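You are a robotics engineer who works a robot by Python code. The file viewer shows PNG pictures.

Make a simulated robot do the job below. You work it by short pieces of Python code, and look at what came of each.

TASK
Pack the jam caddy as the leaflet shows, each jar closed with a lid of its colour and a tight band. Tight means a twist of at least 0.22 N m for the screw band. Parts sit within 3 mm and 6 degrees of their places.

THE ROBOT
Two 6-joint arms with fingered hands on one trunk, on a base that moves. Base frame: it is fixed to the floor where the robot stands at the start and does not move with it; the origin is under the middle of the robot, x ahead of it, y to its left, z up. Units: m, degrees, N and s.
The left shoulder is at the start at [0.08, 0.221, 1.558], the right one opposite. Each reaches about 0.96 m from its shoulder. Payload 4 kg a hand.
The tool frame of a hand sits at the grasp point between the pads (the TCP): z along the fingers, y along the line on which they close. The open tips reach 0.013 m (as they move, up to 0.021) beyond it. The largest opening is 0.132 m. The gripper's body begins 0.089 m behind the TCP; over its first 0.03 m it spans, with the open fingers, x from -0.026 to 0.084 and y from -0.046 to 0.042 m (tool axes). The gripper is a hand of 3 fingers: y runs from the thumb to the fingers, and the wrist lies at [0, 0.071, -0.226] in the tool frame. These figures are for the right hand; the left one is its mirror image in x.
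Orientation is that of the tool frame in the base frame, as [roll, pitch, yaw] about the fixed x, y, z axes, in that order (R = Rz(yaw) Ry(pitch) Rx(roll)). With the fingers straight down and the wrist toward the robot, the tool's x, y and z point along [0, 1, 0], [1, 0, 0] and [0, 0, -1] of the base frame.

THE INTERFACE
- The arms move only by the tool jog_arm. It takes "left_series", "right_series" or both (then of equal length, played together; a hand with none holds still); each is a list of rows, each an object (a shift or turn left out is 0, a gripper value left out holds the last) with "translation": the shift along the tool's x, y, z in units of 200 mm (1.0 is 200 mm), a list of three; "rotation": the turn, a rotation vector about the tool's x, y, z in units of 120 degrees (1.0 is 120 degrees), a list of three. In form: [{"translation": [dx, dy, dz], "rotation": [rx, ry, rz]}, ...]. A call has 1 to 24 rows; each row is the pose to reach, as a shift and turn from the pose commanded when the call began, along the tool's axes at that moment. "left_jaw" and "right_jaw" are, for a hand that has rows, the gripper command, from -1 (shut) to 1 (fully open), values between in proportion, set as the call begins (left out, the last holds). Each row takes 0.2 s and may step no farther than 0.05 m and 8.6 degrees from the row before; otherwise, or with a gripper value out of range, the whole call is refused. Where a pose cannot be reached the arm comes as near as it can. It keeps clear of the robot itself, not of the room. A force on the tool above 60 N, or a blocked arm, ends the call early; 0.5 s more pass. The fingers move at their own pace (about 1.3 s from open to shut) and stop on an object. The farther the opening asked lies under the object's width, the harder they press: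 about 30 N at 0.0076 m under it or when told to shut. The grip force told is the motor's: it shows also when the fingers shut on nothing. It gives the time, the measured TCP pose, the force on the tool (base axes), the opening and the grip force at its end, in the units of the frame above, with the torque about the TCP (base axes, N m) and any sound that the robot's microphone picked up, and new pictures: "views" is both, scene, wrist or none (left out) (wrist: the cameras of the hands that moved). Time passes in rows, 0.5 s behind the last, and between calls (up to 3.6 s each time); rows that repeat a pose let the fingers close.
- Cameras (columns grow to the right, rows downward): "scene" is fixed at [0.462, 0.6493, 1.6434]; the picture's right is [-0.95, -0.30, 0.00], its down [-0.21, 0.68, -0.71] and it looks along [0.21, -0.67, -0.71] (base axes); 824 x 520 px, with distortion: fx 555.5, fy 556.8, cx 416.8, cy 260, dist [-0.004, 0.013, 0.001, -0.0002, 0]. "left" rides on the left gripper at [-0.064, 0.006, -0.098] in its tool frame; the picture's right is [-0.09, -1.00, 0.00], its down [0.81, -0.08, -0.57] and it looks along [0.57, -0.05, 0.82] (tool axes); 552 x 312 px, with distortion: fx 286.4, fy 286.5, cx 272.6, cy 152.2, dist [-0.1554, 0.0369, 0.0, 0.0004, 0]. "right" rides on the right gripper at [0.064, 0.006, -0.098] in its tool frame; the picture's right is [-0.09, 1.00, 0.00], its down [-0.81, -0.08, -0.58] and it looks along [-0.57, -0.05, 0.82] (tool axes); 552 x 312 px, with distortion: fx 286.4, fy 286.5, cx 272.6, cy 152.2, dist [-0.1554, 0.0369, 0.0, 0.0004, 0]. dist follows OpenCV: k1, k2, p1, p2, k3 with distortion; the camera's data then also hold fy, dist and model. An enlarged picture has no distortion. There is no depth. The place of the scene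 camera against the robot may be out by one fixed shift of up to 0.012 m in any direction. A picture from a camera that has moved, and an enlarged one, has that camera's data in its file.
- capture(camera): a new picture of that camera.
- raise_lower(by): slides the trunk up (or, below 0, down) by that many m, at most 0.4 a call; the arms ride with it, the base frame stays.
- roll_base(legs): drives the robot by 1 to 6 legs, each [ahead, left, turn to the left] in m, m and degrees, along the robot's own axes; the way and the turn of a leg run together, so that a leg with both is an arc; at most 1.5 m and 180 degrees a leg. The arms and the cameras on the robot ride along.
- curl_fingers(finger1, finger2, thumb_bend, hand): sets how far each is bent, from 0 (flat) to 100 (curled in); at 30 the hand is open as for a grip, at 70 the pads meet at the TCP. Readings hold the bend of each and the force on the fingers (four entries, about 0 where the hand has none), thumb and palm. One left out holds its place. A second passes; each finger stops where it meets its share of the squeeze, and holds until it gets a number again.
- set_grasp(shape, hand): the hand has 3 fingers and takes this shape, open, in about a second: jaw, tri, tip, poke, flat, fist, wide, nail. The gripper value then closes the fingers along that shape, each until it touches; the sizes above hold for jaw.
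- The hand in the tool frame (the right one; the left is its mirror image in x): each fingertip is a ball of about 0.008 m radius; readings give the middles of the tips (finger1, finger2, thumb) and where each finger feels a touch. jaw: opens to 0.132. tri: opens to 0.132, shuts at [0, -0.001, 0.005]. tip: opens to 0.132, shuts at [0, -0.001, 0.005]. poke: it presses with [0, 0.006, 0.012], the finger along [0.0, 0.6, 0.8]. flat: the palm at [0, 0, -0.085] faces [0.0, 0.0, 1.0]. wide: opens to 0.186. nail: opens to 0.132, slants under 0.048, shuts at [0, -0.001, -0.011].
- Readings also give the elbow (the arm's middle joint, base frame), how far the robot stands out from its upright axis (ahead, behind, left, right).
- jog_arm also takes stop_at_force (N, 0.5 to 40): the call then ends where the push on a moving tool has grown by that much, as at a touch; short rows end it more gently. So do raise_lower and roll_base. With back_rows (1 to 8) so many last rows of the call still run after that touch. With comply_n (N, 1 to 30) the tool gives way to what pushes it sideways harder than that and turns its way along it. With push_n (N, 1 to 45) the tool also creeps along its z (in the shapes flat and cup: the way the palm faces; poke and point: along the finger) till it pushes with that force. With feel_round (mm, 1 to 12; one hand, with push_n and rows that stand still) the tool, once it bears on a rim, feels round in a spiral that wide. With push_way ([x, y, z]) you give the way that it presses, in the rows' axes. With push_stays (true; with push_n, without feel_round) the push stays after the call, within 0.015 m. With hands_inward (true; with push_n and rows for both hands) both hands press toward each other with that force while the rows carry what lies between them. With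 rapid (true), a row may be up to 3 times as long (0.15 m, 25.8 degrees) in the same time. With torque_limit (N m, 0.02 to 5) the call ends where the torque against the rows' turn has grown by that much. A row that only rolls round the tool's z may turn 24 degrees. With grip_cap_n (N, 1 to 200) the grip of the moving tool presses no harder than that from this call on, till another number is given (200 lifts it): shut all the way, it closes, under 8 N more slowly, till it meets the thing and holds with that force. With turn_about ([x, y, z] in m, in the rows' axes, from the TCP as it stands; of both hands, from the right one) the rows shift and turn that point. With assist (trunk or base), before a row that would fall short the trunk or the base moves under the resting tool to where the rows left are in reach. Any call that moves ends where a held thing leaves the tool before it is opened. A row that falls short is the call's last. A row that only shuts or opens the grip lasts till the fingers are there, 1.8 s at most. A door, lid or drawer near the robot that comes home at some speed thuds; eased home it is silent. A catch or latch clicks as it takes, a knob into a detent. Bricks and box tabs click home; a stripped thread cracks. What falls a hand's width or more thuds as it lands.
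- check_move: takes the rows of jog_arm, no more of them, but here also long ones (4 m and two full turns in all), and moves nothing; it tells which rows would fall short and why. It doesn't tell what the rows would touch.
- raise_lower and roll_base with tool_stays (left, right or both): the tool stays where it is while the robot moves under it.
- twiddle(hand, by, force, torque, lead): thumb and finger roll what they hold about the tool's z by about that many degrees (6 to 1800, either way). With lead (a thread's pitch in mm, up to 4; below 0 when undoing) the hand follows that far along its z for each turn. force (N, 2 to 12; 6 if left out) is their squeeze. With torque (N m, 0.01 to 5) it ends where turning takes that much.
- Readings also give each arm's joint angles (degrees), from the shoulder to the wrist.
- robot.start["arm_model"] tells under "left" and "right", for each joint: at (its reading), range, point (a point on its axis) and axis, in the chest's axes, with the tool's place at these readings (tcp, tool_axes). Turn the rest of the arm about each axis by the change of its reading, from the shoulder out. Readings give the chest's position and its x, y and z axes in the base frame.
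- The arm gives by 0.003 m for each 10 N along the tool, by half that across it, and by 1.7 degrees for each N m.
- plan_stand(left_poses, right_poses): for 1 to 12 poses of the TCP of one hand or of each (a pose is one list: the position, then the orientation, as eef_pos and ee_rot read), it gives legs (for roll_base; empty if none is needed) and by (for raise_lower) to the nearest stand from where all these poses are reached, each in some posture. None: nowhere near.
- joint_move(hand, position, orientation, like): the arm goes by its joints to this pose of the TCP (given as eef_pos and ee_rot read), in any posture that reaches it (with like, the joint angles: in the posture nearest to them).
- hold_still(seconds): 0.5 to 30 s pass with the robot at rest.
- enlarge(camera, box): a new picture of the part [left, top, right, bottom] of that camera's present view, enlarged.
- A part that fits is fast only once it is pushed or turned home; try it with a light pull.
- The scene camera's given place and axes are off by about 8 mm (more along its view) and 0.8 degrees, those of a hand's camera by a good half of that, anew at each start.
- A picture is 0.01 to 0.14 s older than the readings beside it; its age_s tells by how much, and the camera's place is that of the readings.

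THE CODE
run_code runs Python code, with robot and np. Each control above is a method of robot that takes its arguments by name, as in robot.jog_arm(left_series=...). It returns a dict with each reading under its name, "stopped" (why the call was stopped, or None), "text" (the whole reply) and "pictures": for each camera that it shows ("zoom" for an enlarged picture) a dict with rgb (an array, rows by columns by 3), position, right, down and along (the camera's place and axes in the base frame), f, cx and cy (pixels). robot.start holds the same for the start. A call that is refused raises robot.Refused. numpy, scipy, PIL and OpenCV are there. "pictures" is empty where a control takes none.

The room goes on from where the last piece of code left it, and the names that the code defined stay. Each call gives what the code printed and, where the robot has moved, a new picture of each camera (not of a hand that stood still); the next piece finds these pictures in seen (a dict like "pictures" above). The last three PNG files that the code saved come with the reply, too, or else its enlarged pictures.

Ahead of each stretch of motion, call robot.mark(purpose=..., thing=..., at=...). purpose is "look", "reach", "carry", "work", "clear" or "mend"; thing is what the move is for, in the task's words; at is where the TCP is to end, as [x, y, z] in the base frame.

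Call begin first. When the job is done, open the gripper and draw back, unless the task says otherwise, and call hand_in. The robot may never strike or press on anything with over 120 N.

Request:
begin()

```text
The code runs in /workdir/runs/start0.
time_s: 0.0
left_eef_pos: [0.5783, -0.0625, 0.9975]
left_ee_rot: [-180.0, -0.2, 90.1]
left_force: [0.1, -0.4, -0.1]
left_ft_torque: [-0.02, 0.04, 0.01]
left_width: 0.1318
left_gripper_force: 0.0
left_shape: jaw
left_bend: [30.0, 30.0, 30.0]
left_finger forces: [0.0, 0.1, 0.0, 0.1, 0.0, 0.0]
left_fingertips: [[-0.0118, 0.0746, 0.005], [0.0117, 0.0743, 0.0053], [-0.0003, -0.0745, 0.0038]]
left_joint angles: [-26.5, 49.6, 0.0, 26.4, 18.0, -111.8, 27.8]
left_elbow: [0.3556, 0.0824, 1.3446]
right_eef_pos: [0.2499, -0.6112, 0.9413]
right_ee_rot: [-179.9, -0.1, 90.0]
right_force: [0.0, 0.1, -0.4]
right_ft_torque: [0.0, -0.01, 0.03]
right_width: 0.1318
right_gripper_force: 0.0
right_shape: jaw
right_bend: [30.0, 30.0, 30.0]
right_finger forces: [0.0, 0.0, 0.0, 0.0, 0.1, 0.0]
right_fingertips: [[0.0127, 0.0741, 0.0048], [-0.0114, 0.0742, 0.0047], [-0.0003, -0.0755, 0.0042]]
right_joint angles: [58.6, 11.6, 0.0, 79.7, -35.8, -110.6, -65.7]
right_elbow: [0.1375, -0.3156, 1.1973]
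trunk travel left (down, up): [-0.811, 0.029]
robot x, y, heading: [-0.001, -0.001, -0.0]
stands out: [0.715, 0.29, 0.314, 0.663]
chest position: [0.0041, -0.0036, 1.5589]
chest axes: [[1.0, 0.0, -0.0025], [0.0, 1.0, 0.0017], [0.0025, -0.0017, 1.0]]
at 0 s; pictures: scene, right, left
```

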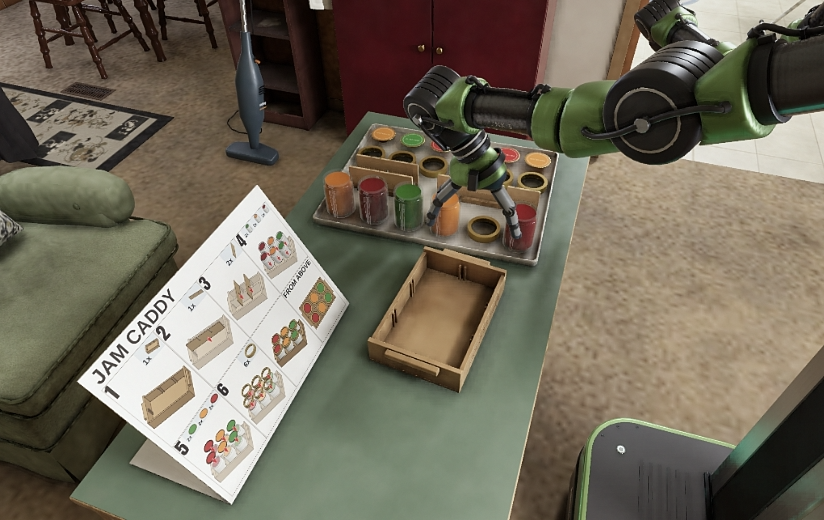

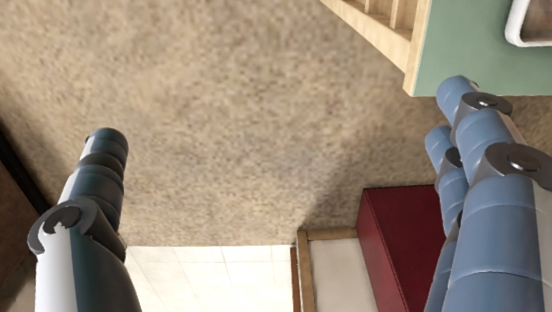

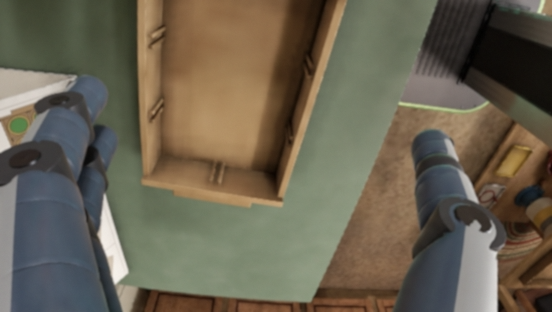

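```python
import numpy as np, cv2
from PIL import Image
print(robot.start.keys())
for k,v in robot.start['pictures'].items():
    print(k,{a:b for a,b in v.items() if a!='rgb'})
def zoom(cam,box,name):
    r=robot.enlarge(camera=cam,box=box)
    p=r['pictures']['zoom']
    Image.fromarray(p['rgb']).save(name)
    print(name,p['rgb'].shape,{a:b for a,b in p.items() if a!='rgb'})
    return p
z1=zoom('scene',[70,175,360,510],'a.png')
z2=zoom('scene',[300,105,570,275],'b.png')
z3=zoom('scene',[350,235,530,400],'c.png')
```

```text
dict_keys(['stopped', 'text', 'time_s', 'left_eef_pos', 'left_ee_rot', 'left_force', 'left_ft_torque', 'left_width', 'left_gripper_force', 'left_shape', 'left_bend', 'left_finger forces', 'left_fingertips', 'left_joint angles', 'left_elbow', 'right_eef_pos', 'right_ee_rot', 'right_force', 'right_ft_torque', 'right_width', 'right_gripper_force', 'right_shape', 'right_bend', 'right_finger forces', 'right_fingertips', 'right_joint angles', 'right_elbow', 'trunk travel left (down, up)', 'robot x, y, heading', 'stands out', 'chest position', 'chest axes', 'pictures', 'arm_model'])
scene {'position': array([0.462 , 0.6493, 1.6434]), 'right': array([-0.9548, -0.2974,  0.    ]), 'down': array([-0.2105,  0.676 , -0.7062]), 'along': array([ 0.21  , -0.6743, -0.708 ]), 'f': 555.5, 'cx': 416.8, 'cy': 260.0, 'fy': 556.8, 'dist': array([-0.004 ,  0.013 ,  0.001 , -0.0002,  0.    ]), 'model': 'radial', 'age_s': 0.029}
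right {'position': array([ 0.2551, -0.5481,  1.0396]), 'right': array([ 0.9957, -0.0926, -0.0029]), 'down': array([-0.0742, -0.8151,  0.5745]), 'along': array([-0.0556, -0.5718, -0.8185]), 'f': 286.4, 'cx': 272.6, 'cy': 152.2, 'fy': 286.5, 'dist': array([-0.1554,  0.0369,  0.    ,  0.0004,  0.    ]), 'model': 'radial', 'age_s': 0.025}
left {'position': array([ 0.5847, -0.1274,  1.0939]), 'right': array([-9.957e-01, -9.230e-02, -8.000e-04]), 'down': array([-0.0759,  0.814 ,  0.5759]), 'along': array([-0.0526,  0.5734, -0.8176]), 'f': 286.4, 'cx': 272.6, 'cy': 152.2, 'fy': 286.5, 'dist': array([-0.1554,  0.0369,  0.    ,  0.0004,  0.    ]), 'model': 'radial', 'age_s': 0.039}
a.png (517, 824, 3) {'position': array([0.462 , 0.6493, 1.6434]), 'right': array([-0.9548, -0.2974,  0.    ]), 'down': array([-0.2105,  0.676 , -0.7062]), 'along': array([ 0.21  , -0.6743, -0.708 ]), 'f': 860.2, 'cx': 645.2, 'cy': 131.5, 'age_s': 0.029}
b.png (517, 824, 3) {'position': array([0.462 , 0.6493, 1.6434]), 'right': array([-0.9548, -0.2974,  0.    ]), 'down': array([-0.2105,  0.676 , -0.7062]), 'along': array([ 0.21  , -0.6743, -0.708 ]), 'f': 1692.2, 'cx': 356.3, 'cy': 471.8, 'age_s': 0.029}
c.png (517, 824, 3) {'position': array([0.462 , 0.6493, 1.6434]), 'right': array([-0.9548, -0.2974,  0.    ]), 'down': array([-0.2105,  0.676 , -0.7062]), 'along': array([ 0.21  , -0.6743, -0.708 ]), 'f': 1747.0, 'cx': 338.8, 'cy': 78.4, 'age_s': 0.029}
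at 0 s; pictures: a.png, b.png, c.png
```

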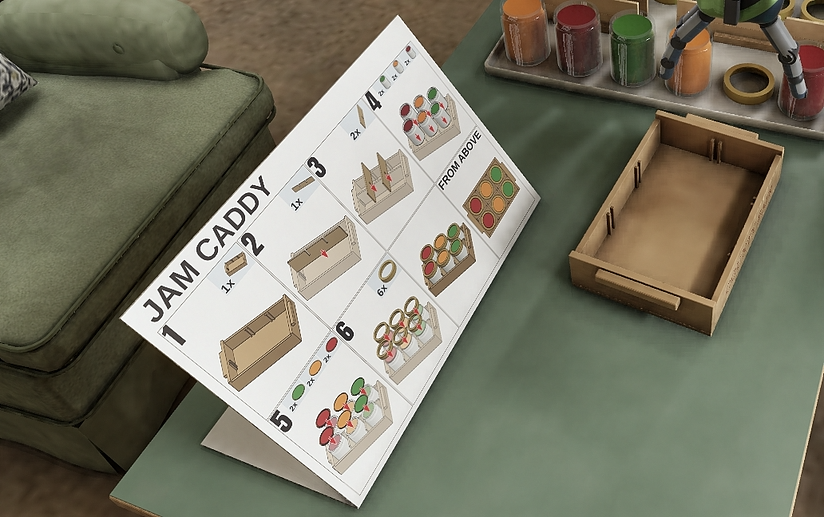

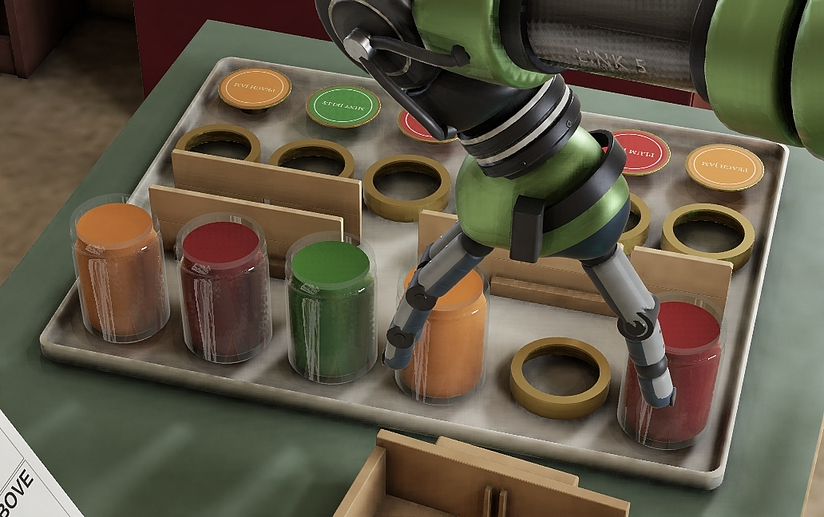

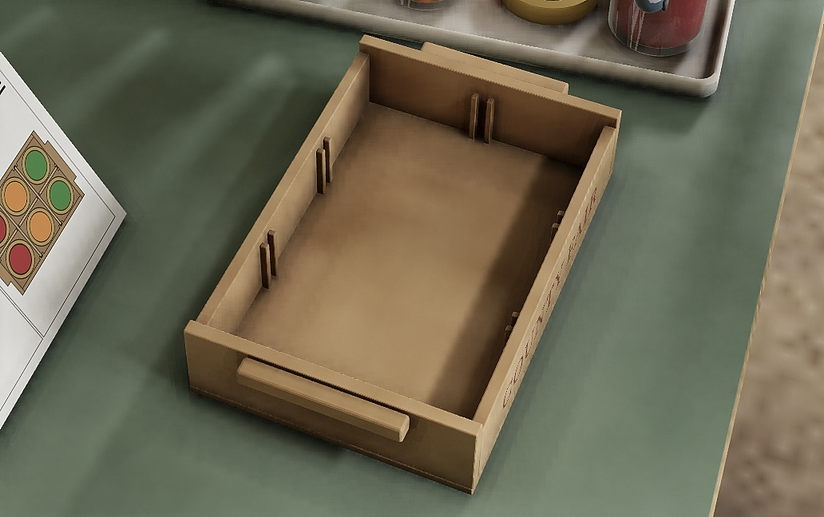

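```python
S=robot.start['pictures']['scene']
def mosaic(cam,box,scale=6,tile=(130,80)):
    # undistorted super-res view; returns image and camera dict
    l,t,r,b=box
    base=None
    tiles=[]
    for y in range(t,b,tile[1]-6):
        for x in range(l,r,tile[0]-6):
            W,H=(824,520) if cam=='scene' else (552,312)
            x0=min(x,W-tile[0]);y0=min(y,H-tile[1])
            p=robot.enlarge(camera=cam,box=[x0,y0,x0+tile[0],y0+tile[1]])['pictures']['zoom']
            tiles.append(p)
    f0=555.5 if cam=='scene' else 286.4
    cx0,cy0=(416.8,260.0) if cam=='scene' else (272.6,152.2)
    F=f0*scale;CX=(cx0-l)*scale;CY=(cy0-t)*scale
    out=np.zeros(((b-t)*scale,(r-l)*scale,3),np.uint8)
    for p in tiles:
        s=F/p['f']
        M=np.array([[s,0,CX-s*p['cx']],[0,s,CY-s*p['cy']]])
        w=cv2.warpAffine(p['rgb'],M,out.shape[1::-1],flags=cv2.INTER_CUBIC)
        m=np.zeros(p['rgb'].shape[:2],np.uint8);m[3:-3,3:-3]=255
        m=cv2.warpAffine(m,M,out.shape[1::-1],flags=cv2.INTER_NEAREST)
        out[m>0]=w[m>0]
    d={k:tiles[0][k] for k in ('position','right','down','along')}
    d.update(f=F,cx=CX,cy=CY,rgb=out)
    return d
L=mosaic('scene',[70,175,360,510])
src=(np.array([[78,381],[258,185],[349,305],[231,504]],np.float32)-[70,175]).astype(np.float32)*6
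dst=np.array([[0,0],[2000,0],[2000,1200],[0,1200]],np.float32)
Hm=cv2.getPerspectiveTransform(src,dst)
R=cv2.warpPerspective(L['rgb'],Hm,(2000,1200),flags=cv2.INTER_CUBIC)
Image.fromarray(R).save('a.png')
Image.fromarray(R[100:650,0:1000]).save('b.png')
Image.fromarray(R[100:1200,1000:2000]).save('c.png')
```

```text
at 0 s; pictures: a.png, b.png, c.png
```

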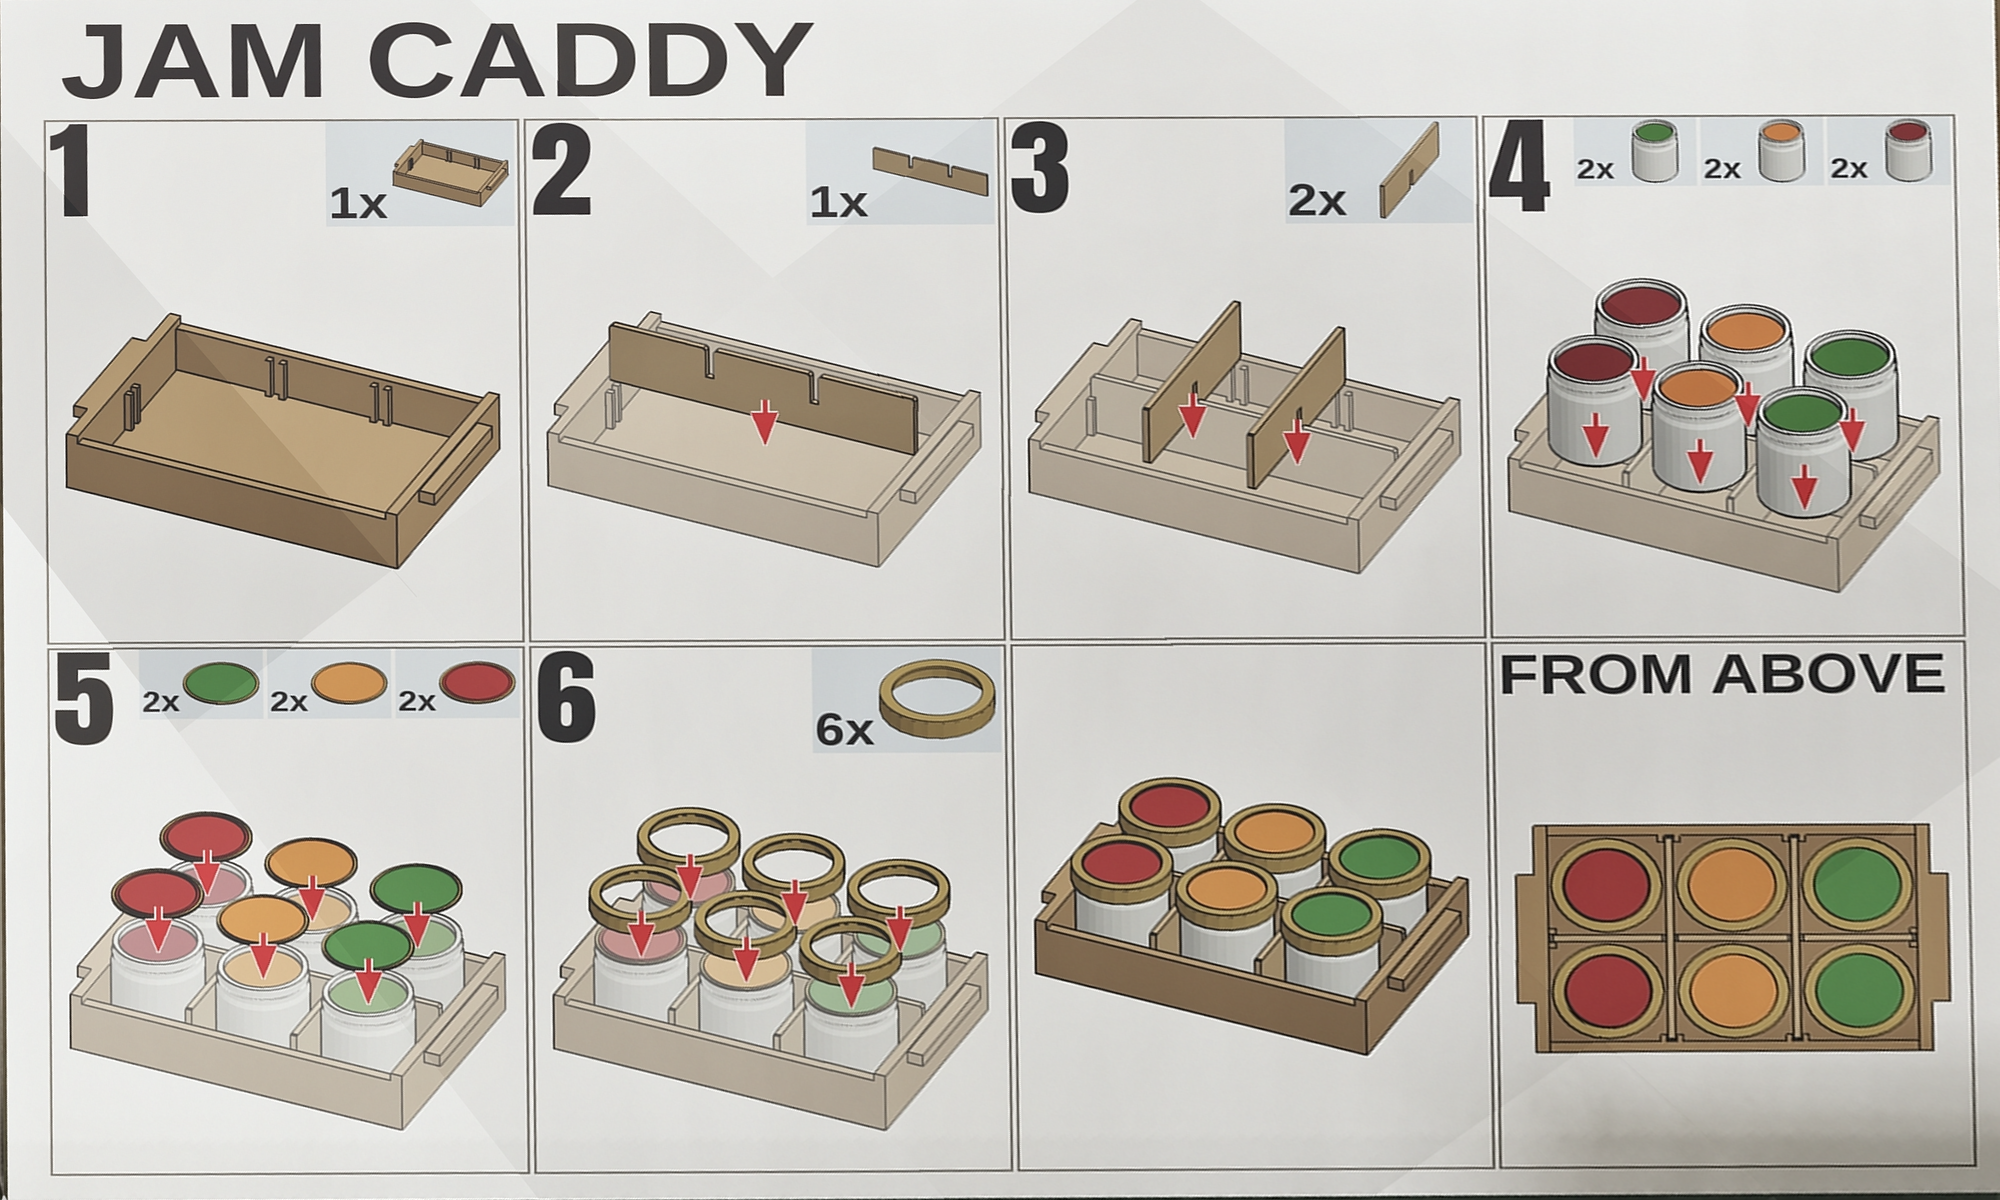

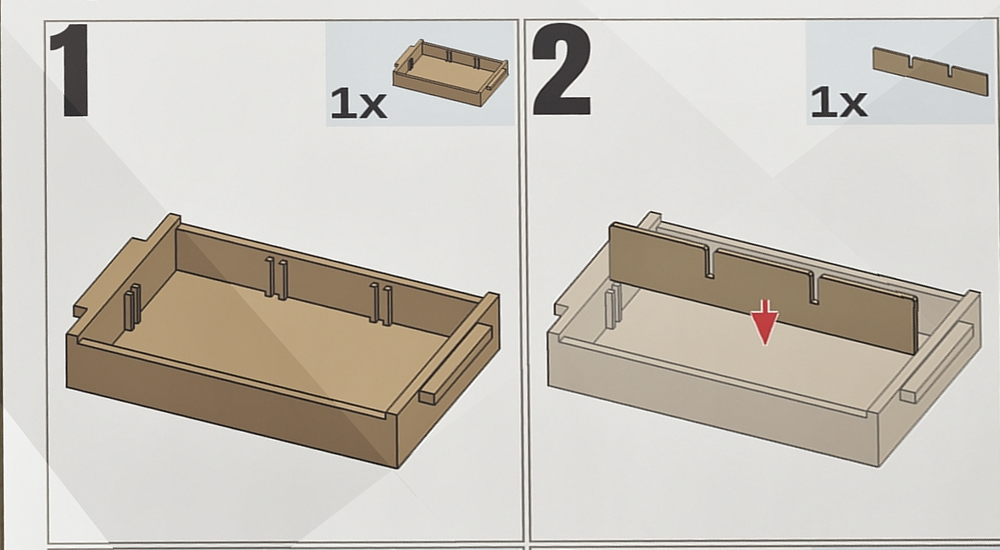

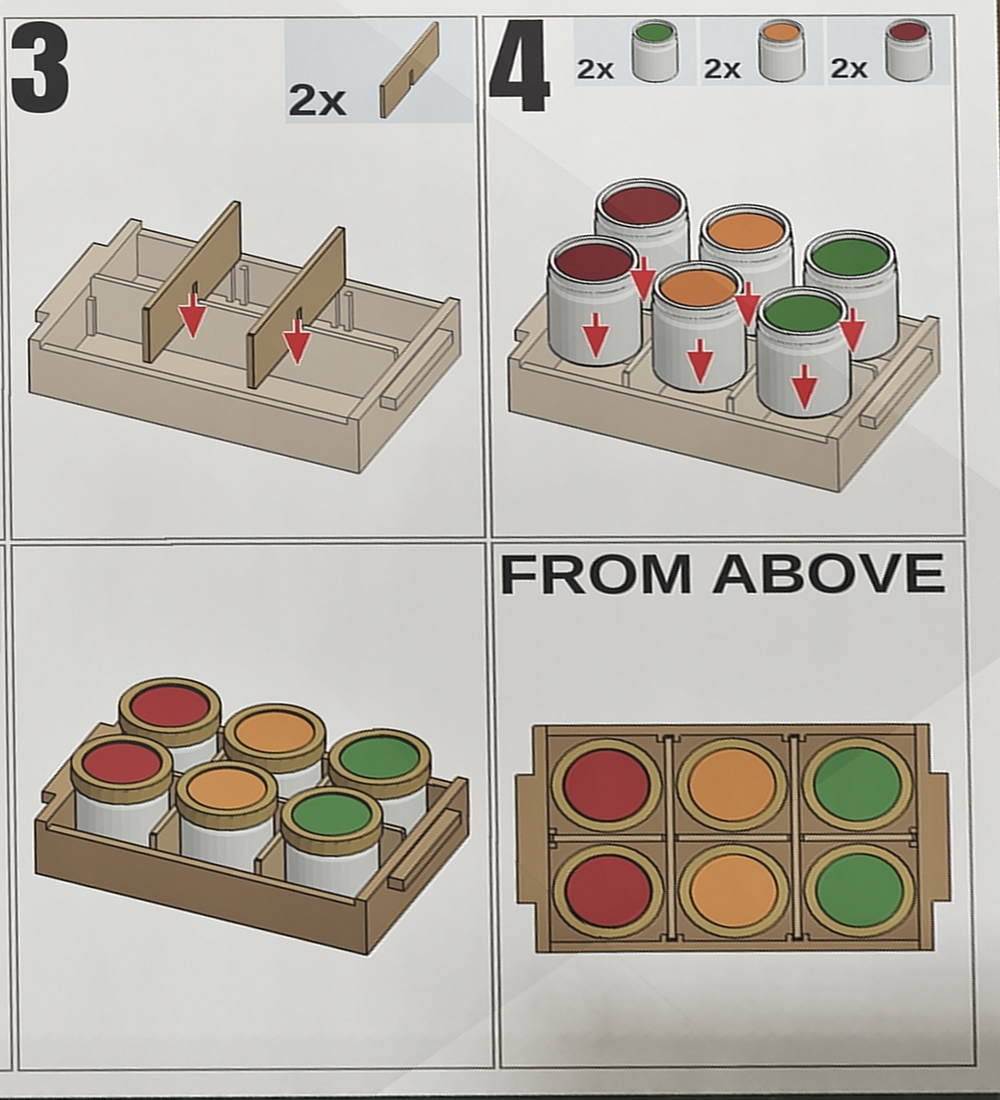

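```python
T0=mosaic('scene',[300,105,580,275])
Image.fromarray(T0['rgb']).save('a.png')
C0=mosaic('scene',[355,235,520,400])
Image.fromarray(C0['rgb']).save('b.png')
WL0=mosaic('left',[0,0,552,312],scale=3,tile=(184,104))
Image.fromarray(WL0['rgb']).save('c.png')
import json
print(robot.start['arm_model'])
```

```text
{'left': {'at': [-26.51, 49.6, 0.0, 26.4, 17.97, -111.81, 27.78], 'range': [[-107.0, 107.0], [-66.0, 124.0], [0.0, 0.0], [2.0, 147.0], [-164.0, 164.0], [-115.0, 115.0], [-172.0, 172.0]], 'point': [[0.0759, 0.2237, 0.1036], [0.0761, 0.2235, -0.0001], [0.153, 0.1851, -0.0727], [0.3542, 0.0847, -0.2133], [0.4412, 0.0413, -0.2763], [0.6432, -0.0595, -0.3319], [0.5985, -0.0596, -0.3857]], 'axis': [[-0.0025, 0.0017, 1.0], [-0.4463, -0.8949, 0.0004], [0.0, 0.0, 0.0], [-0.4463, -0.8949, 0.0004], [-0.8689, 0.4335, 0.2391], [-0.3585, -0.884, 0.2999], [0.6398, 0.0013, 0.7686]], 'slides': [False, False, False, False, False, False, False], 'tcp': [0.5734, -0.0599, -0.5578], 'tool_axes': [[0.0004, 1.0, -0.002], [1.0, -0.0004, 0.0039], [0.0039, -0.002, -1.0]]}, 'right': {'at': [58.56, 11.62, 0.0, 79.73, -35.83, -110.62, -65.7], 'range': [[-107.0, 107.0], [-66.0, 124.0], [0.0, 0.0], [2.0, 147.0], [-164.0, 164.0], [-115.0, 115.0], [-172.0, 172.0]], 'point': [[0.0759, -0.218, 0.1043], [0.0761, -0.2182, 0.0007], [0.0882, -0.2377, -0.1094], [0.1358, -0.3149, -0.3586], [0.1934, -0.4091, -0.3937], [0.3147, -0.6075, -0.3876], [0.2699, -0.6076, -0.4414]], 'axis': [[0.0025, -0.0017, -1.0], [-0.8532, -0.5216, -0.0012], [0.0, 0.0, 0.0], [-0.8532, -0.5216, -0.0012], [0.5214, -0.8529, 0.0264], [-0.7005, -0.4101, 0.5841], [-0.6398, -0.0019, -0.7685]], 'slides': [False, False, False, False, False, False, False], 'tcp': [0.2448, -0.608, -0.6134], 'tool_axes': [[-0.0001, 1.0, -0.0024], [1.0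, 0.0001, 0.0039], [0.0039, -0.0024, -1.0]]}}
at 0 s; pictures: a.png, b.png, c.png
```

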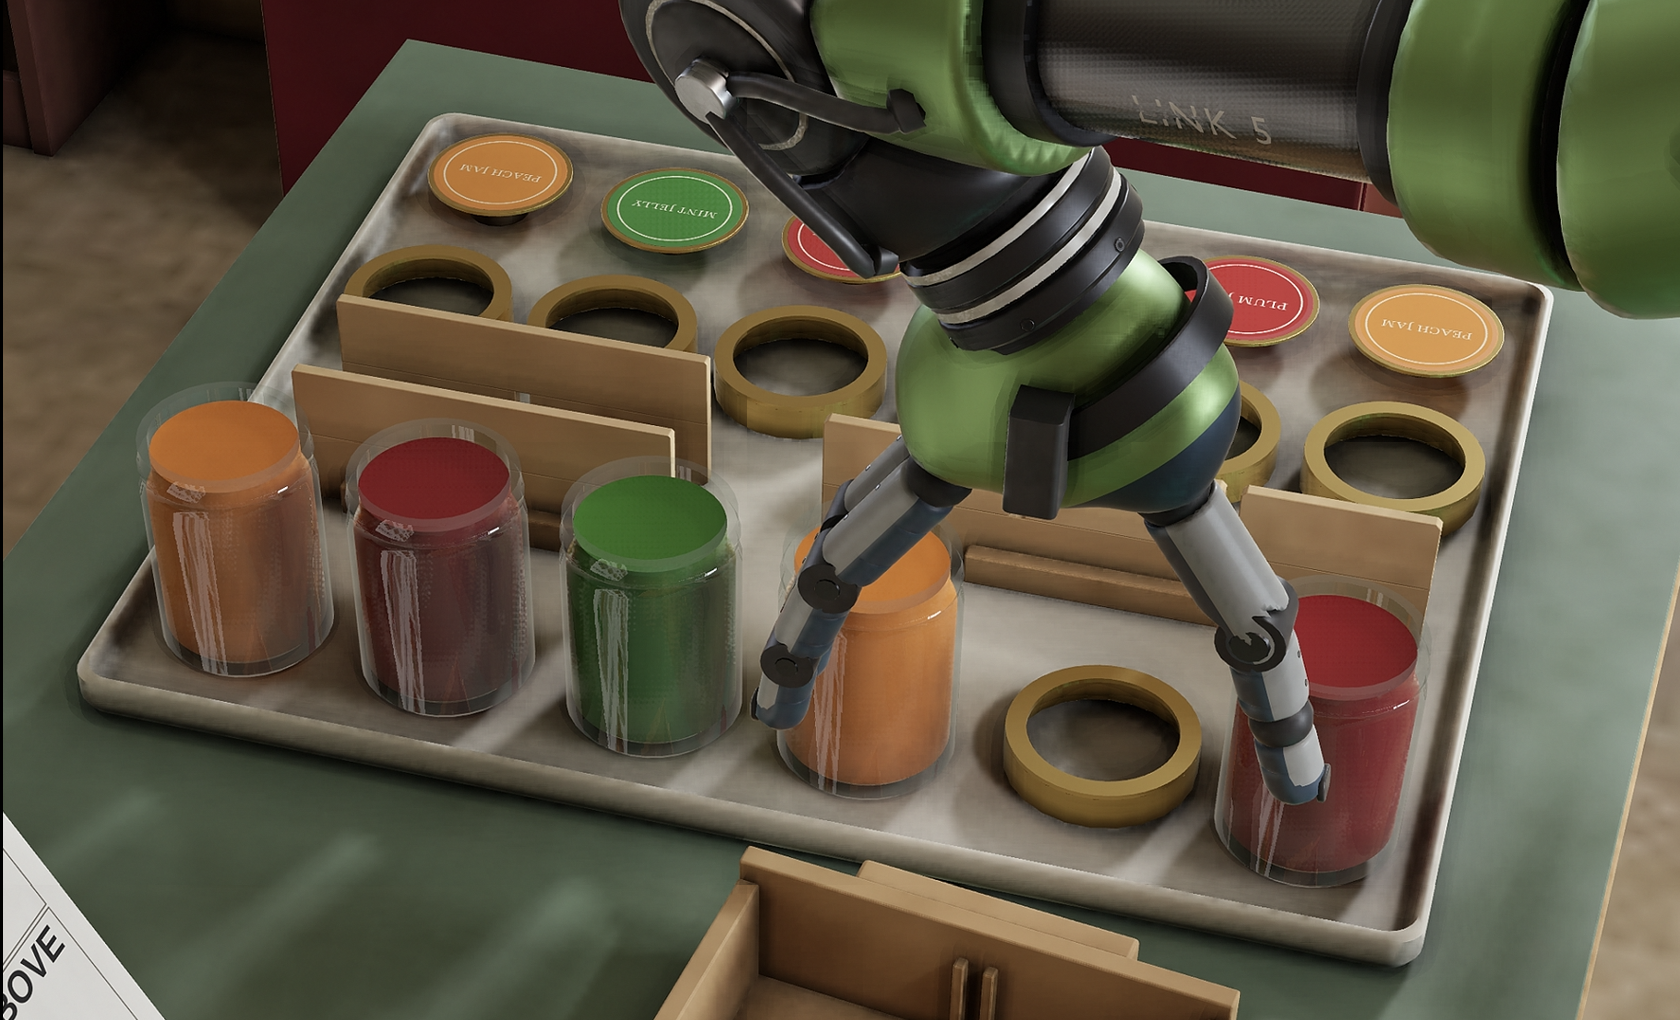

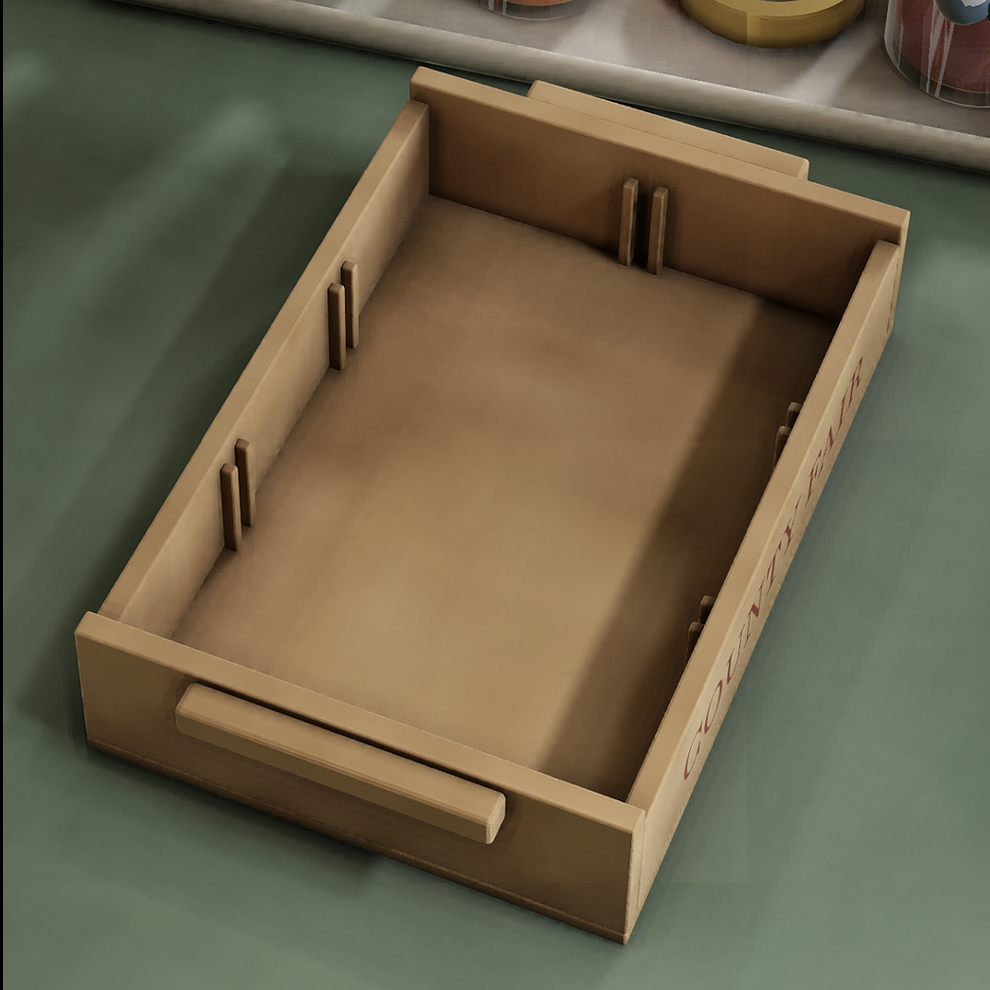

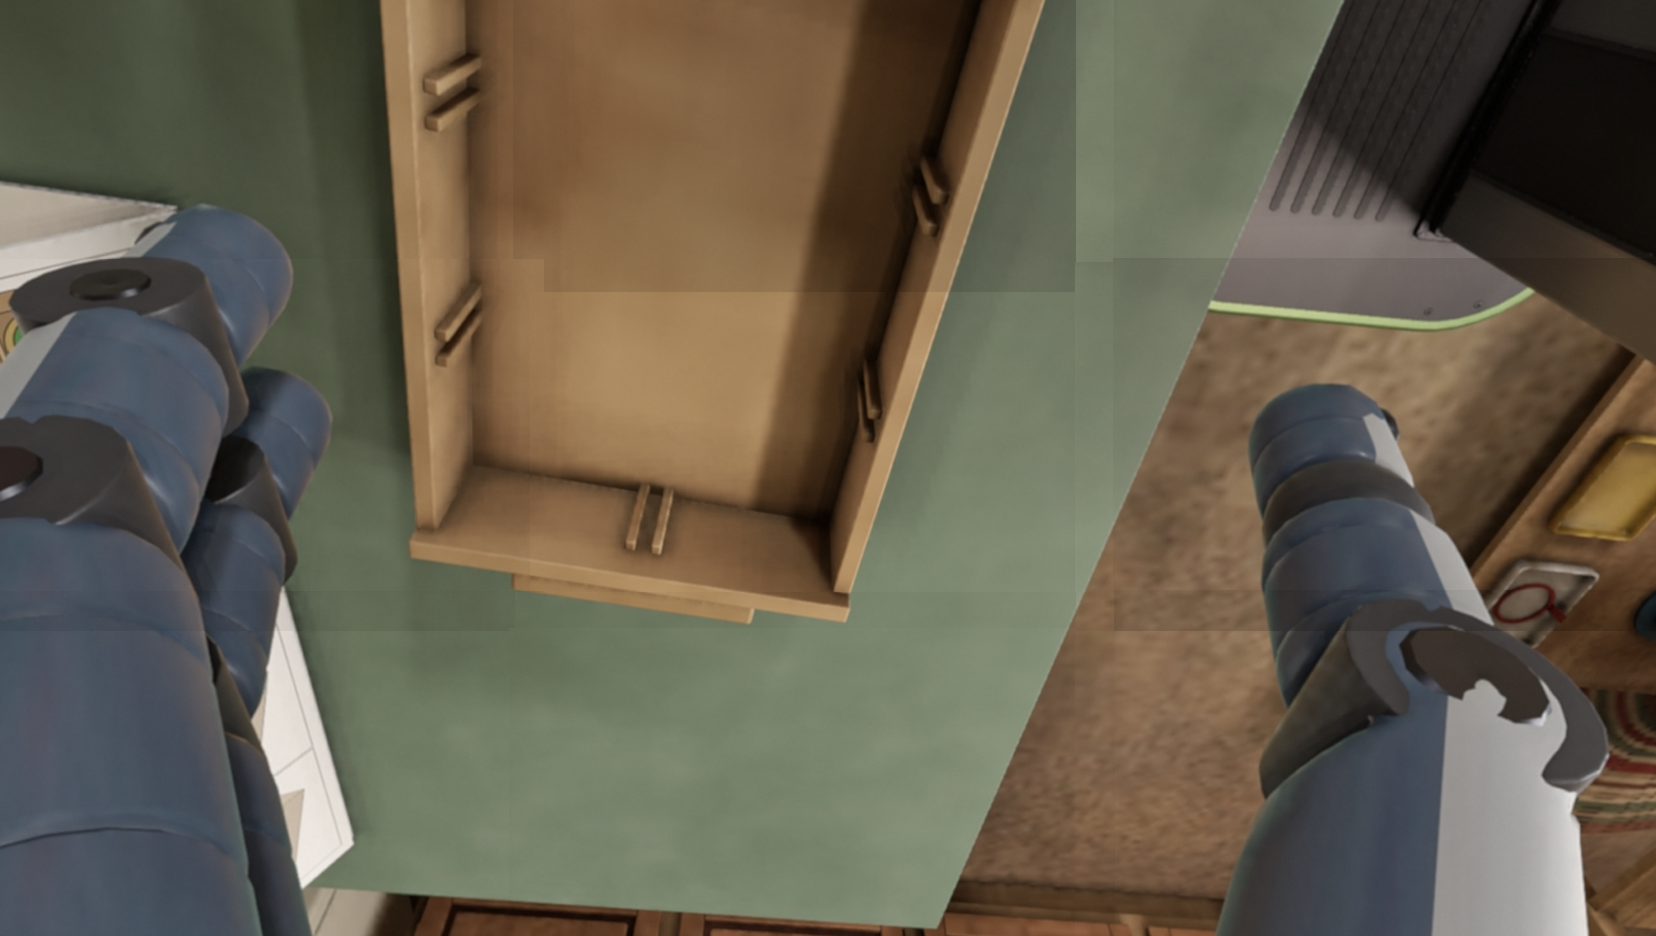

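```python
from scipy.spatial.transform import Rotation as Rot
from scipy.optimize import least_squares
def camR(c): 
    M=np.array([c['right'],c['down'],c['along']],float).T
    u,s,vt=np.linalg.svd(M); return u@vt
def ray(c,uv):
    d=camR(c)@np.array([(uv[0]-c['cx'])/c['f'],(uv[1]-c['cy'])/c['f'],1.0]); return np.array(c['position'],float),d/np.linalg.norm(d)
def onz(c,uv,z):
    o,d=ray(c,uv); return o+d*(z-o[2])/d[2]
def proj(c,P):
    q=(np.asarray(P,float)-c['position'])@camR(c); return np.stack([c['f']*q[...,0]/q[...,2]+c['cx'],c['f']*q[...,1]/q[...,2]+c['cy']],-1)
def tri(obs):
    A=np.zeros((3,3));b=np.zeros(3)
    for c,uv in obs:
        o,d=ray(c,uv);M=np.eye(3)-np.outer(d,d);A+=M;b+=M@o
    P=np.linalg.solve(A,b)
    e=[np.linalg.norm(np.cross(P-ray(c,uv)[0],ray(c,uv)[1])) for c,uv in obs]
    return P,np.array(e)
np.set_printoptions(precision=4,suppress=True,linewidth=160)
prs=[((76,630),(412,555)),((88,612),(412,541)),((635,830),(847,621)),((645,810),(850,607)),((177,711),(515,588)),((489,823),(751,623)),
((349,264),(432,86)),((337,285),(434,123)),((243,442),(442,334)),((228,466),(443,360)),((795,405),(937,196)),((783,430),(929,229)),((708,599),(872,413)),((695,625),(867,437)),
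((346,368),(479,97)),((237,549),(481,312))]
for a,b in prs:
    print(a,b,*tri([(C0,a),(WL0,b)]))
def crop(c,box,s=2):
    l,t,r,b=box
    im=cv2.resize(c['rgb'][t:b,l:r],None,fx=s,fy=s,interpolation=cv2.INTER_CUBIC)
    return im
st=robot.start
def pose(r,h): return np.array(r[h+'_eef_pos'],float),Rot.from_euler('xyz',r[h+'_ee_rot'],degrees=True).as_matrix()
p,Rm=pose(st,'left')
tips=p+np.array(st['left_fingertips'])@Rm.T
print(proj(T0,tips),proj(WL0,tips))
im=T0['rgb'].copy()
for t in tips:
    u=proj(T0,t);rad=0.008*T0['f']/np.linalg.norm(t-T0['position']);cv2.circle(im,tuple(int(x) for x in u),int(rad),(255,0,255),1)
Image.fromarray(im[500:900,650:1450]).resize((1600,800)).save('a.png')
im=WL0['rgb'].copy()
for t in tips:
    u=proj(WL0,t);rad=0.008*WL0['f']/((t-WL0['position'])@WL0['along']);cv2.circle(im,tuple(int(x) for x in u),int(rad),(255,0,255),1)
Image.fromarray(im).save('b.png')
```

```text
(76, 630) (412, 555) [0.721  0.1074 0.8459] [0.0011 0.0011]
(88, 612) (412, 541) [0.7199 0.1002 0.8458] [0.0012 0.0012]
(635, 830) (847, 621) [0.5484 0.126  0.8468] [0.001 0.001]
(645, 810) (850, 607) [0.5477 0.1185 0.8463] [0.0014 0.0014]
(177, 711) (515, 588) [0.684  0.1238 0.8433] [0.0007 0.0007]
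(489, 823) (751, 623) [0.588  0.1339 0.8439] [0.0003 0.0003]
(349, 264) (432, 86) [ 0.6897 -0.064   0.8379] [0.0022 0.0022]
(337, 285) (434, 123) [ 0.6907 -0.0539  0.8379] [0.0021 0.0021]
(243, 442) (442, 334) [0.6999 0.016  0.835 ] [0.0017 0.0017]
(228, 466) (443, 360) [0.7013 0.0263 0.8345] [0.0017 0.0017]
(795, 405) (937, 196) [ 0.54   -0.0472  0.8392] [0.0017 0.0017]
(783, 430) (929, 229) [ 0.541  -0.0366  0.8386] [0.0012 0.0012]
(708, 599) (872, 413) [0.5491 0.0328 0.8357] [0.0016 0.0016]
(695, 625) (867, 437) [0.5501 0.0433 0.8356] [0.0011 0.0011]
(346, 368) (479, 97) [ 0.6887 -0.0526  0.7999] [0.0007 0.0007]
(237, 549) (481, 312) [0.7001 0.0272 0.795 ] [0.0007 0.0007]
[[ 811.5208  695.6359]
 [ 790.4924  747.0287]
 [1304.4684  819.6702]] [[ 248.8063  298.2739]
 [ 299.0441  448.1291]
 [1338.8066  463.1004]]
at 0 s; pictures: a.png, b.png
```

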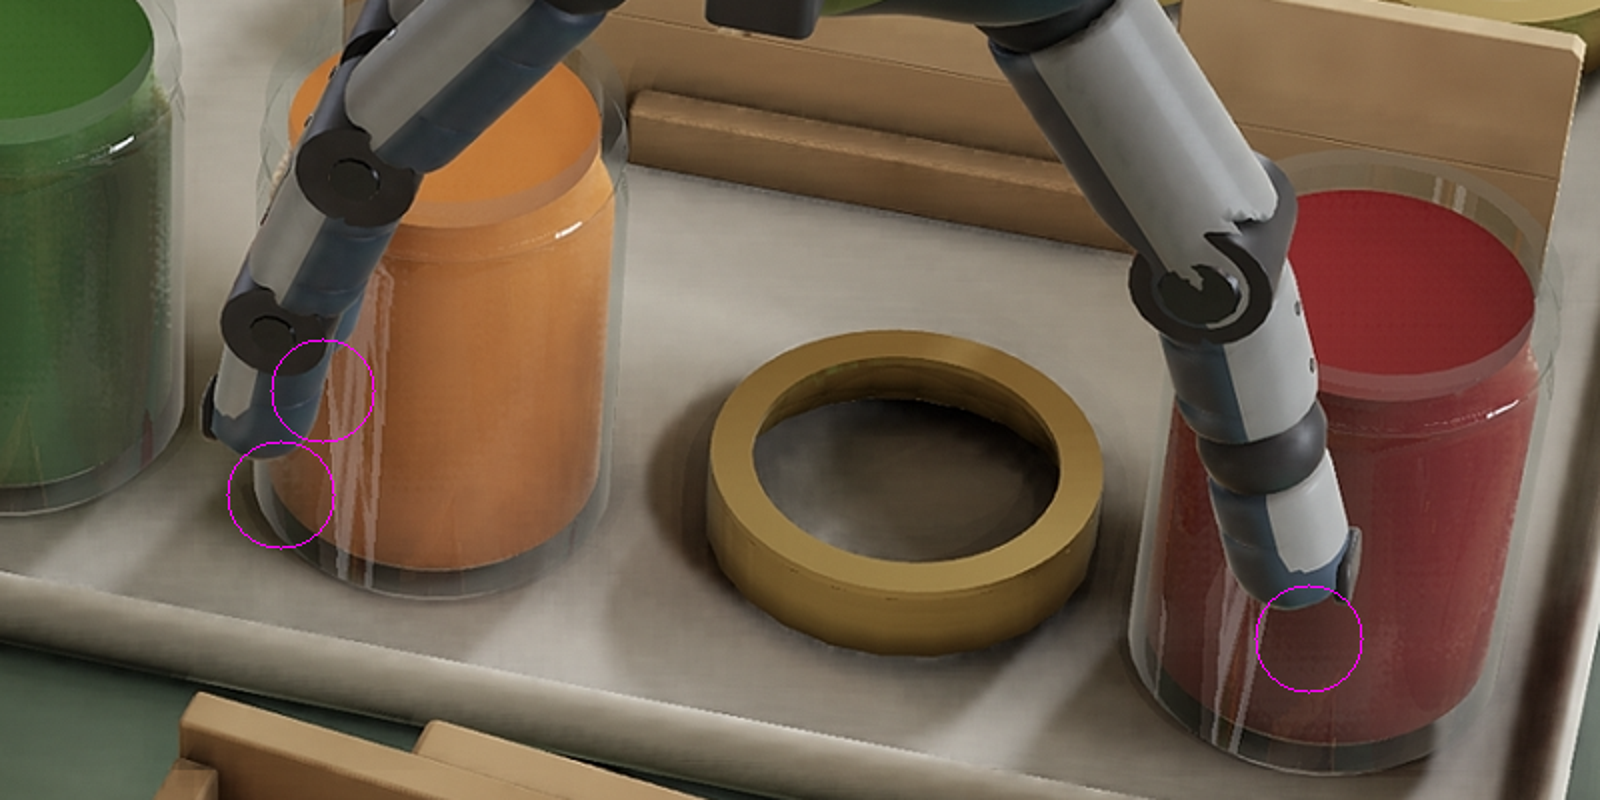

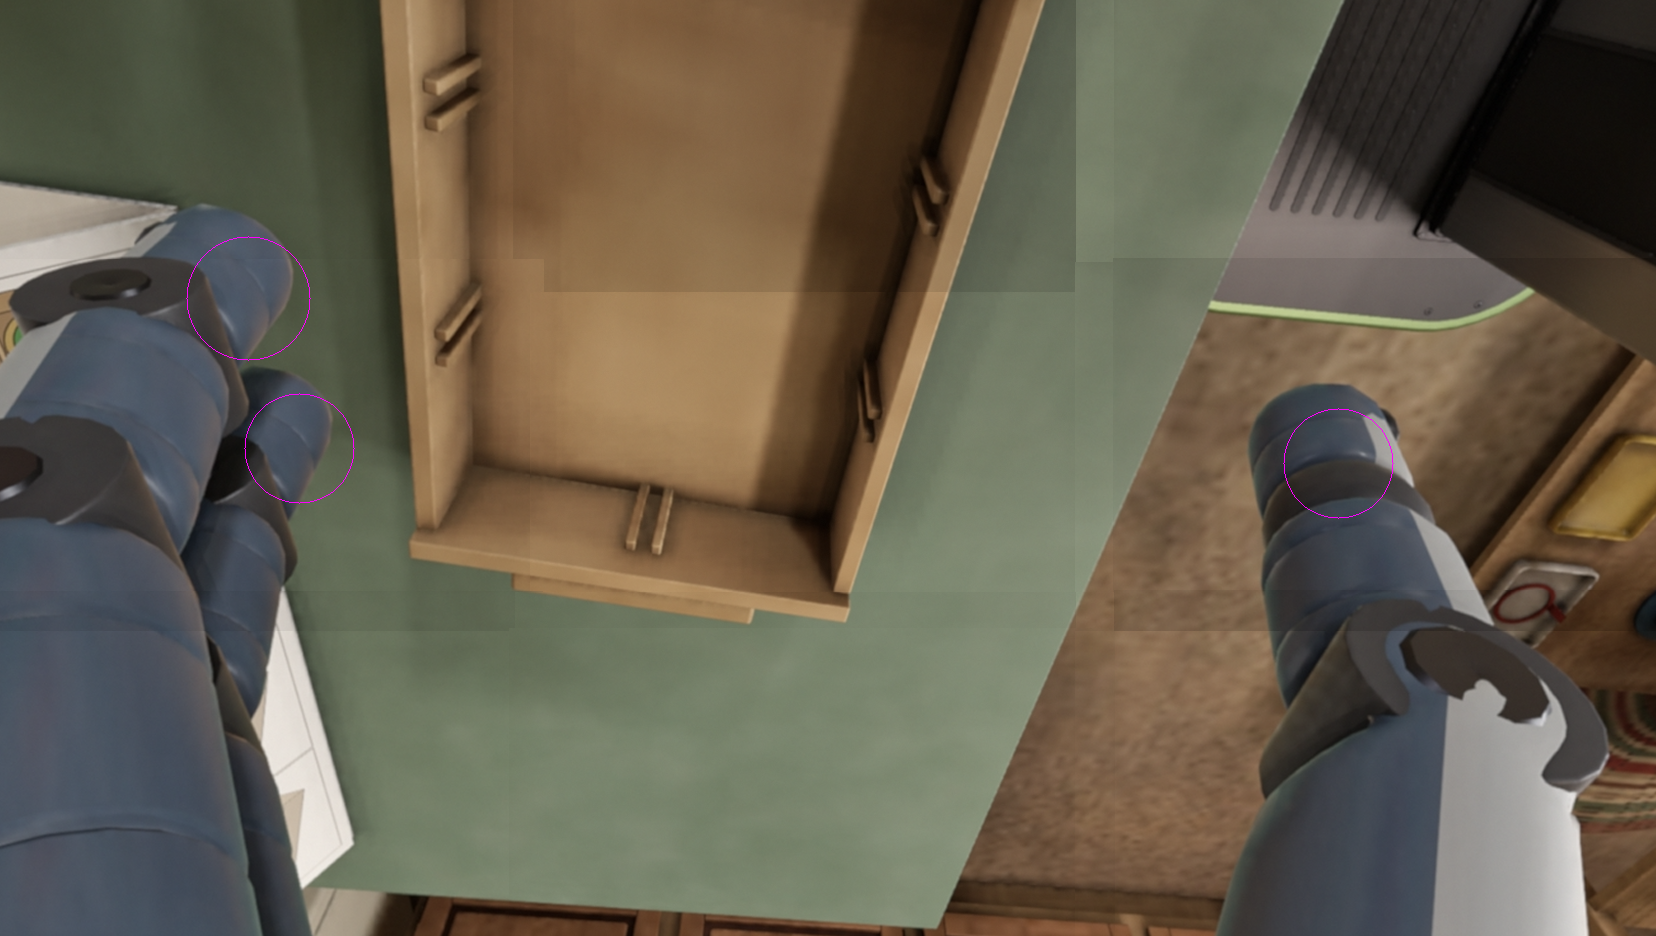

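```python
zt=0.788
def show(n,c,uv,z): print(n,onz(c,uv,z))
for n,uv in dict(tblfar=(408,40),trayA=(440,115),trayB=(1553,290),trayC=(1415,950),trayD=(80,680)).items(): show(n,T0,uv,zt+(0 if n=='tblfar' else 0.012))
for n,uv in dict(jO=(225,440),jR=(435,478),jG=(650,517),jO2=(872,560),jR2=(1340,640)).items(): show(n,T0,uv,zt+0.08)
for n,uv in dict(b1=(428,290),b2=(613,320),b3=(800,355),b5=(1190,420),b6=(1393,455),b0=(1102,727)).items(): show(n,T0,uv,zt+0.02)
for n,uv in dict(l1=(500,173),l2=(675,209),l3=(855,240),l5=(1245,300),l6=(1426,329)).items(): show(n,T0,uv,zt+0.02)
for n,uv in dict(d1a=(339,298),d1b=(710,358),d2a=(295,368),d2b=(673,430),La=(828,418),Lb=(1441,520)).items(): show(n,T0,uv,zt+0.047)
Sd=dict(S)
for n,uv in dict(t1=(512,519),t2=(590,160),t3=(70,497),leafA=(349,305),leafB=(231,504),leafC=(130,462)).items(): show(n,Sd,uv,zt)
for z in (0.2,0.25,0.3): print([onz(Sd,uv,z) for uv in [(610,419),(590,440),(578,500),(730,445)]])
AM=st['arm_model']
def fk(h,q):
    m=AM[h];R=np.eye(3);t=np.zeros(3);pts=[]
    for i in range(7):
        a=np.array(m['axis'][i]);p=np.array(m['point'][i])
        pts.append(R@p+t)
        if np.linalg.norm(a)<.5: continue
        Ri=Rot.from_rotvec(a/np.linalg.norm(a)*np.radians(q[i]-m['at'][i])).as_matrix()
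        t=t+R@(p-Ri@p);R=R@Ri
    return R@np.array(m['tcp'])+t,R@np.array(m['tool_axes']).T,np.array(pts)
def Rdown(yaw): return Rot.from_euler('xyz',[180,0,yaw],degrees=True).as_matrix()
idx=[0,1,3,4,5,6]
def ik(h,P,Rt,chest,q0=None,heading=0):
    m=AM[h];rng=np.array(m['range'])[idx]
    Rc=Rot.from_euler('z',heading,degrees=True).as_matrix()
    Pl=Rc.T@(np.array(P)-chest);Rl=Rc.T@Rt
    q0=np.array(m['at'] if q0 is None else q0,float)
    def f(x):
        q=np.zeros(7);q[idx]=x
        p,R,_=fk(h,q);return np.r_[(p-Pl)*1000,Rot.from_matrix(R@Rl.T).as_rotvec()*300]
    s=least_squares(f,np.clip(q0[idx],rng[:,0]+.01,rng[:,1]-.01),bounds=(rng[:,0],rng[:,1]),max_nfev=40)
    q=np.zeros(7);q[idx]=s.x
    return q,np.linalg.norm(s.fun),fk(h,q)[2]@Rc.T+chest
for h in ('left','right'):
    p,R,_=fk(h,st[h+'_joint angles']);print(h,p@np.array(st['chest axes'])+st['chest position'],st[h+'_eef_pos'])
Bm=mosaic('scene',[480,380,824,520],scale=4)
Image.fromarray(Bm['rgb']).save('a.png')
WR0=mosaic('right',[0,0,552,312],scale=3,tile=(184,104))
Image.fromarray(WR0['rgb']).save('b.png')
```

```text
tblfar [ 1.0385 -0.7153  0.788 ]
trayA [ 0.9917 -0.6368  0.8   ]
trayB [ 0.4713 -0.6475  0.8   ]
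trayC [ 0.4669 -0.2198  0.8   ]
trayD [ 0.9817 -0.2128  0.8   ]
jO [ 0.9462 -0.2891  0.868 ]
jR [ 0.8606 -0.2907  0.868 ]
jG [ 0.7752 -0.2923  0.868 ]
jO2 [ 0.689  -0.2923  0.868 ]
jR2 [ 0.5162 -0.2983  0.868 ]
b1 [ 0.9416 -0.4887  0.808 ]
b2 [ 0.8571 -0.4912  0.808 ]
b3 [ 0.7726 -0.4905  0.808 ]
b5 [ 0.6041 -0.4944  0.808 ]
b6 [ 0.5194 -0.4956  0.808 ]
b0 [ 0.5976 -0.2944  0.808 ]
l1 [ 0.9431 -0.5862  0.808 ]
l2 [ 0.8576 -0.5818  0.808 ]
l3 [ 0.7734 -0.5819  0.808 ]
l5 [ 0.5985 -0.5875  0.808 ]
l6 [ 0.5199 -0.5892  0.808 ]
d1a [ 0.9599 -0.4352  0.835 ]
d1b [ 0.7975 -0.4405  0.835 ]
d2a [ 0.9586 -0.383   0.835 ]
d2b [ 0.7971 -0.3889  0.835 ]
La [ 0.7396 -0.4152  0.835 ]
Lb [ 0.4931 -0.4224  0.835 ]
t1 [0.4193 0.3111 0.788 ]
t2 [ 0.3887 -0.6594  0.788 ]
t3 [1.069  0.4796 0.788 ]
leafA [ 0.808  -0.0027  0.788 ]
leafB [0.829  0.4158 0.788 ]
leafC [1.0174 0.4055 0.788 ]
[array([ 0.1729, -0.2772,  0.2   ]), array([ 0.2218, -0.1949,  0.2   ]), array([ 0.2369, -0.0182,  0.2   ]), array([-0.1477, -0.2946,  0.2   ])]
[array([ 0.1829, -0.2451,  0.25  ]), array([ 0.2301, -0.1657,  0.25  ]), array([0.2447, 0.0049, 0.25  ]), array([-0.1266, -0.2619,  0.25  ])]
[array([ 0.1929, -0.213 ,  0.3   ]), array([ 0.2384, -0.1364,  0.3   ]), array([0.2525, 0.0281, 0.3   ]), array([-0.1055, -0.2292,  0.3   ])]
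left [ 0.5761 -0.0626  0.9996] [0.5783, -0.0625, 0.9975]
right [ 0.247  -0.6104  0.9435] [0.2499, -0.6112, 0.9413]
at 0 s; pictures: a.png, b.png
```

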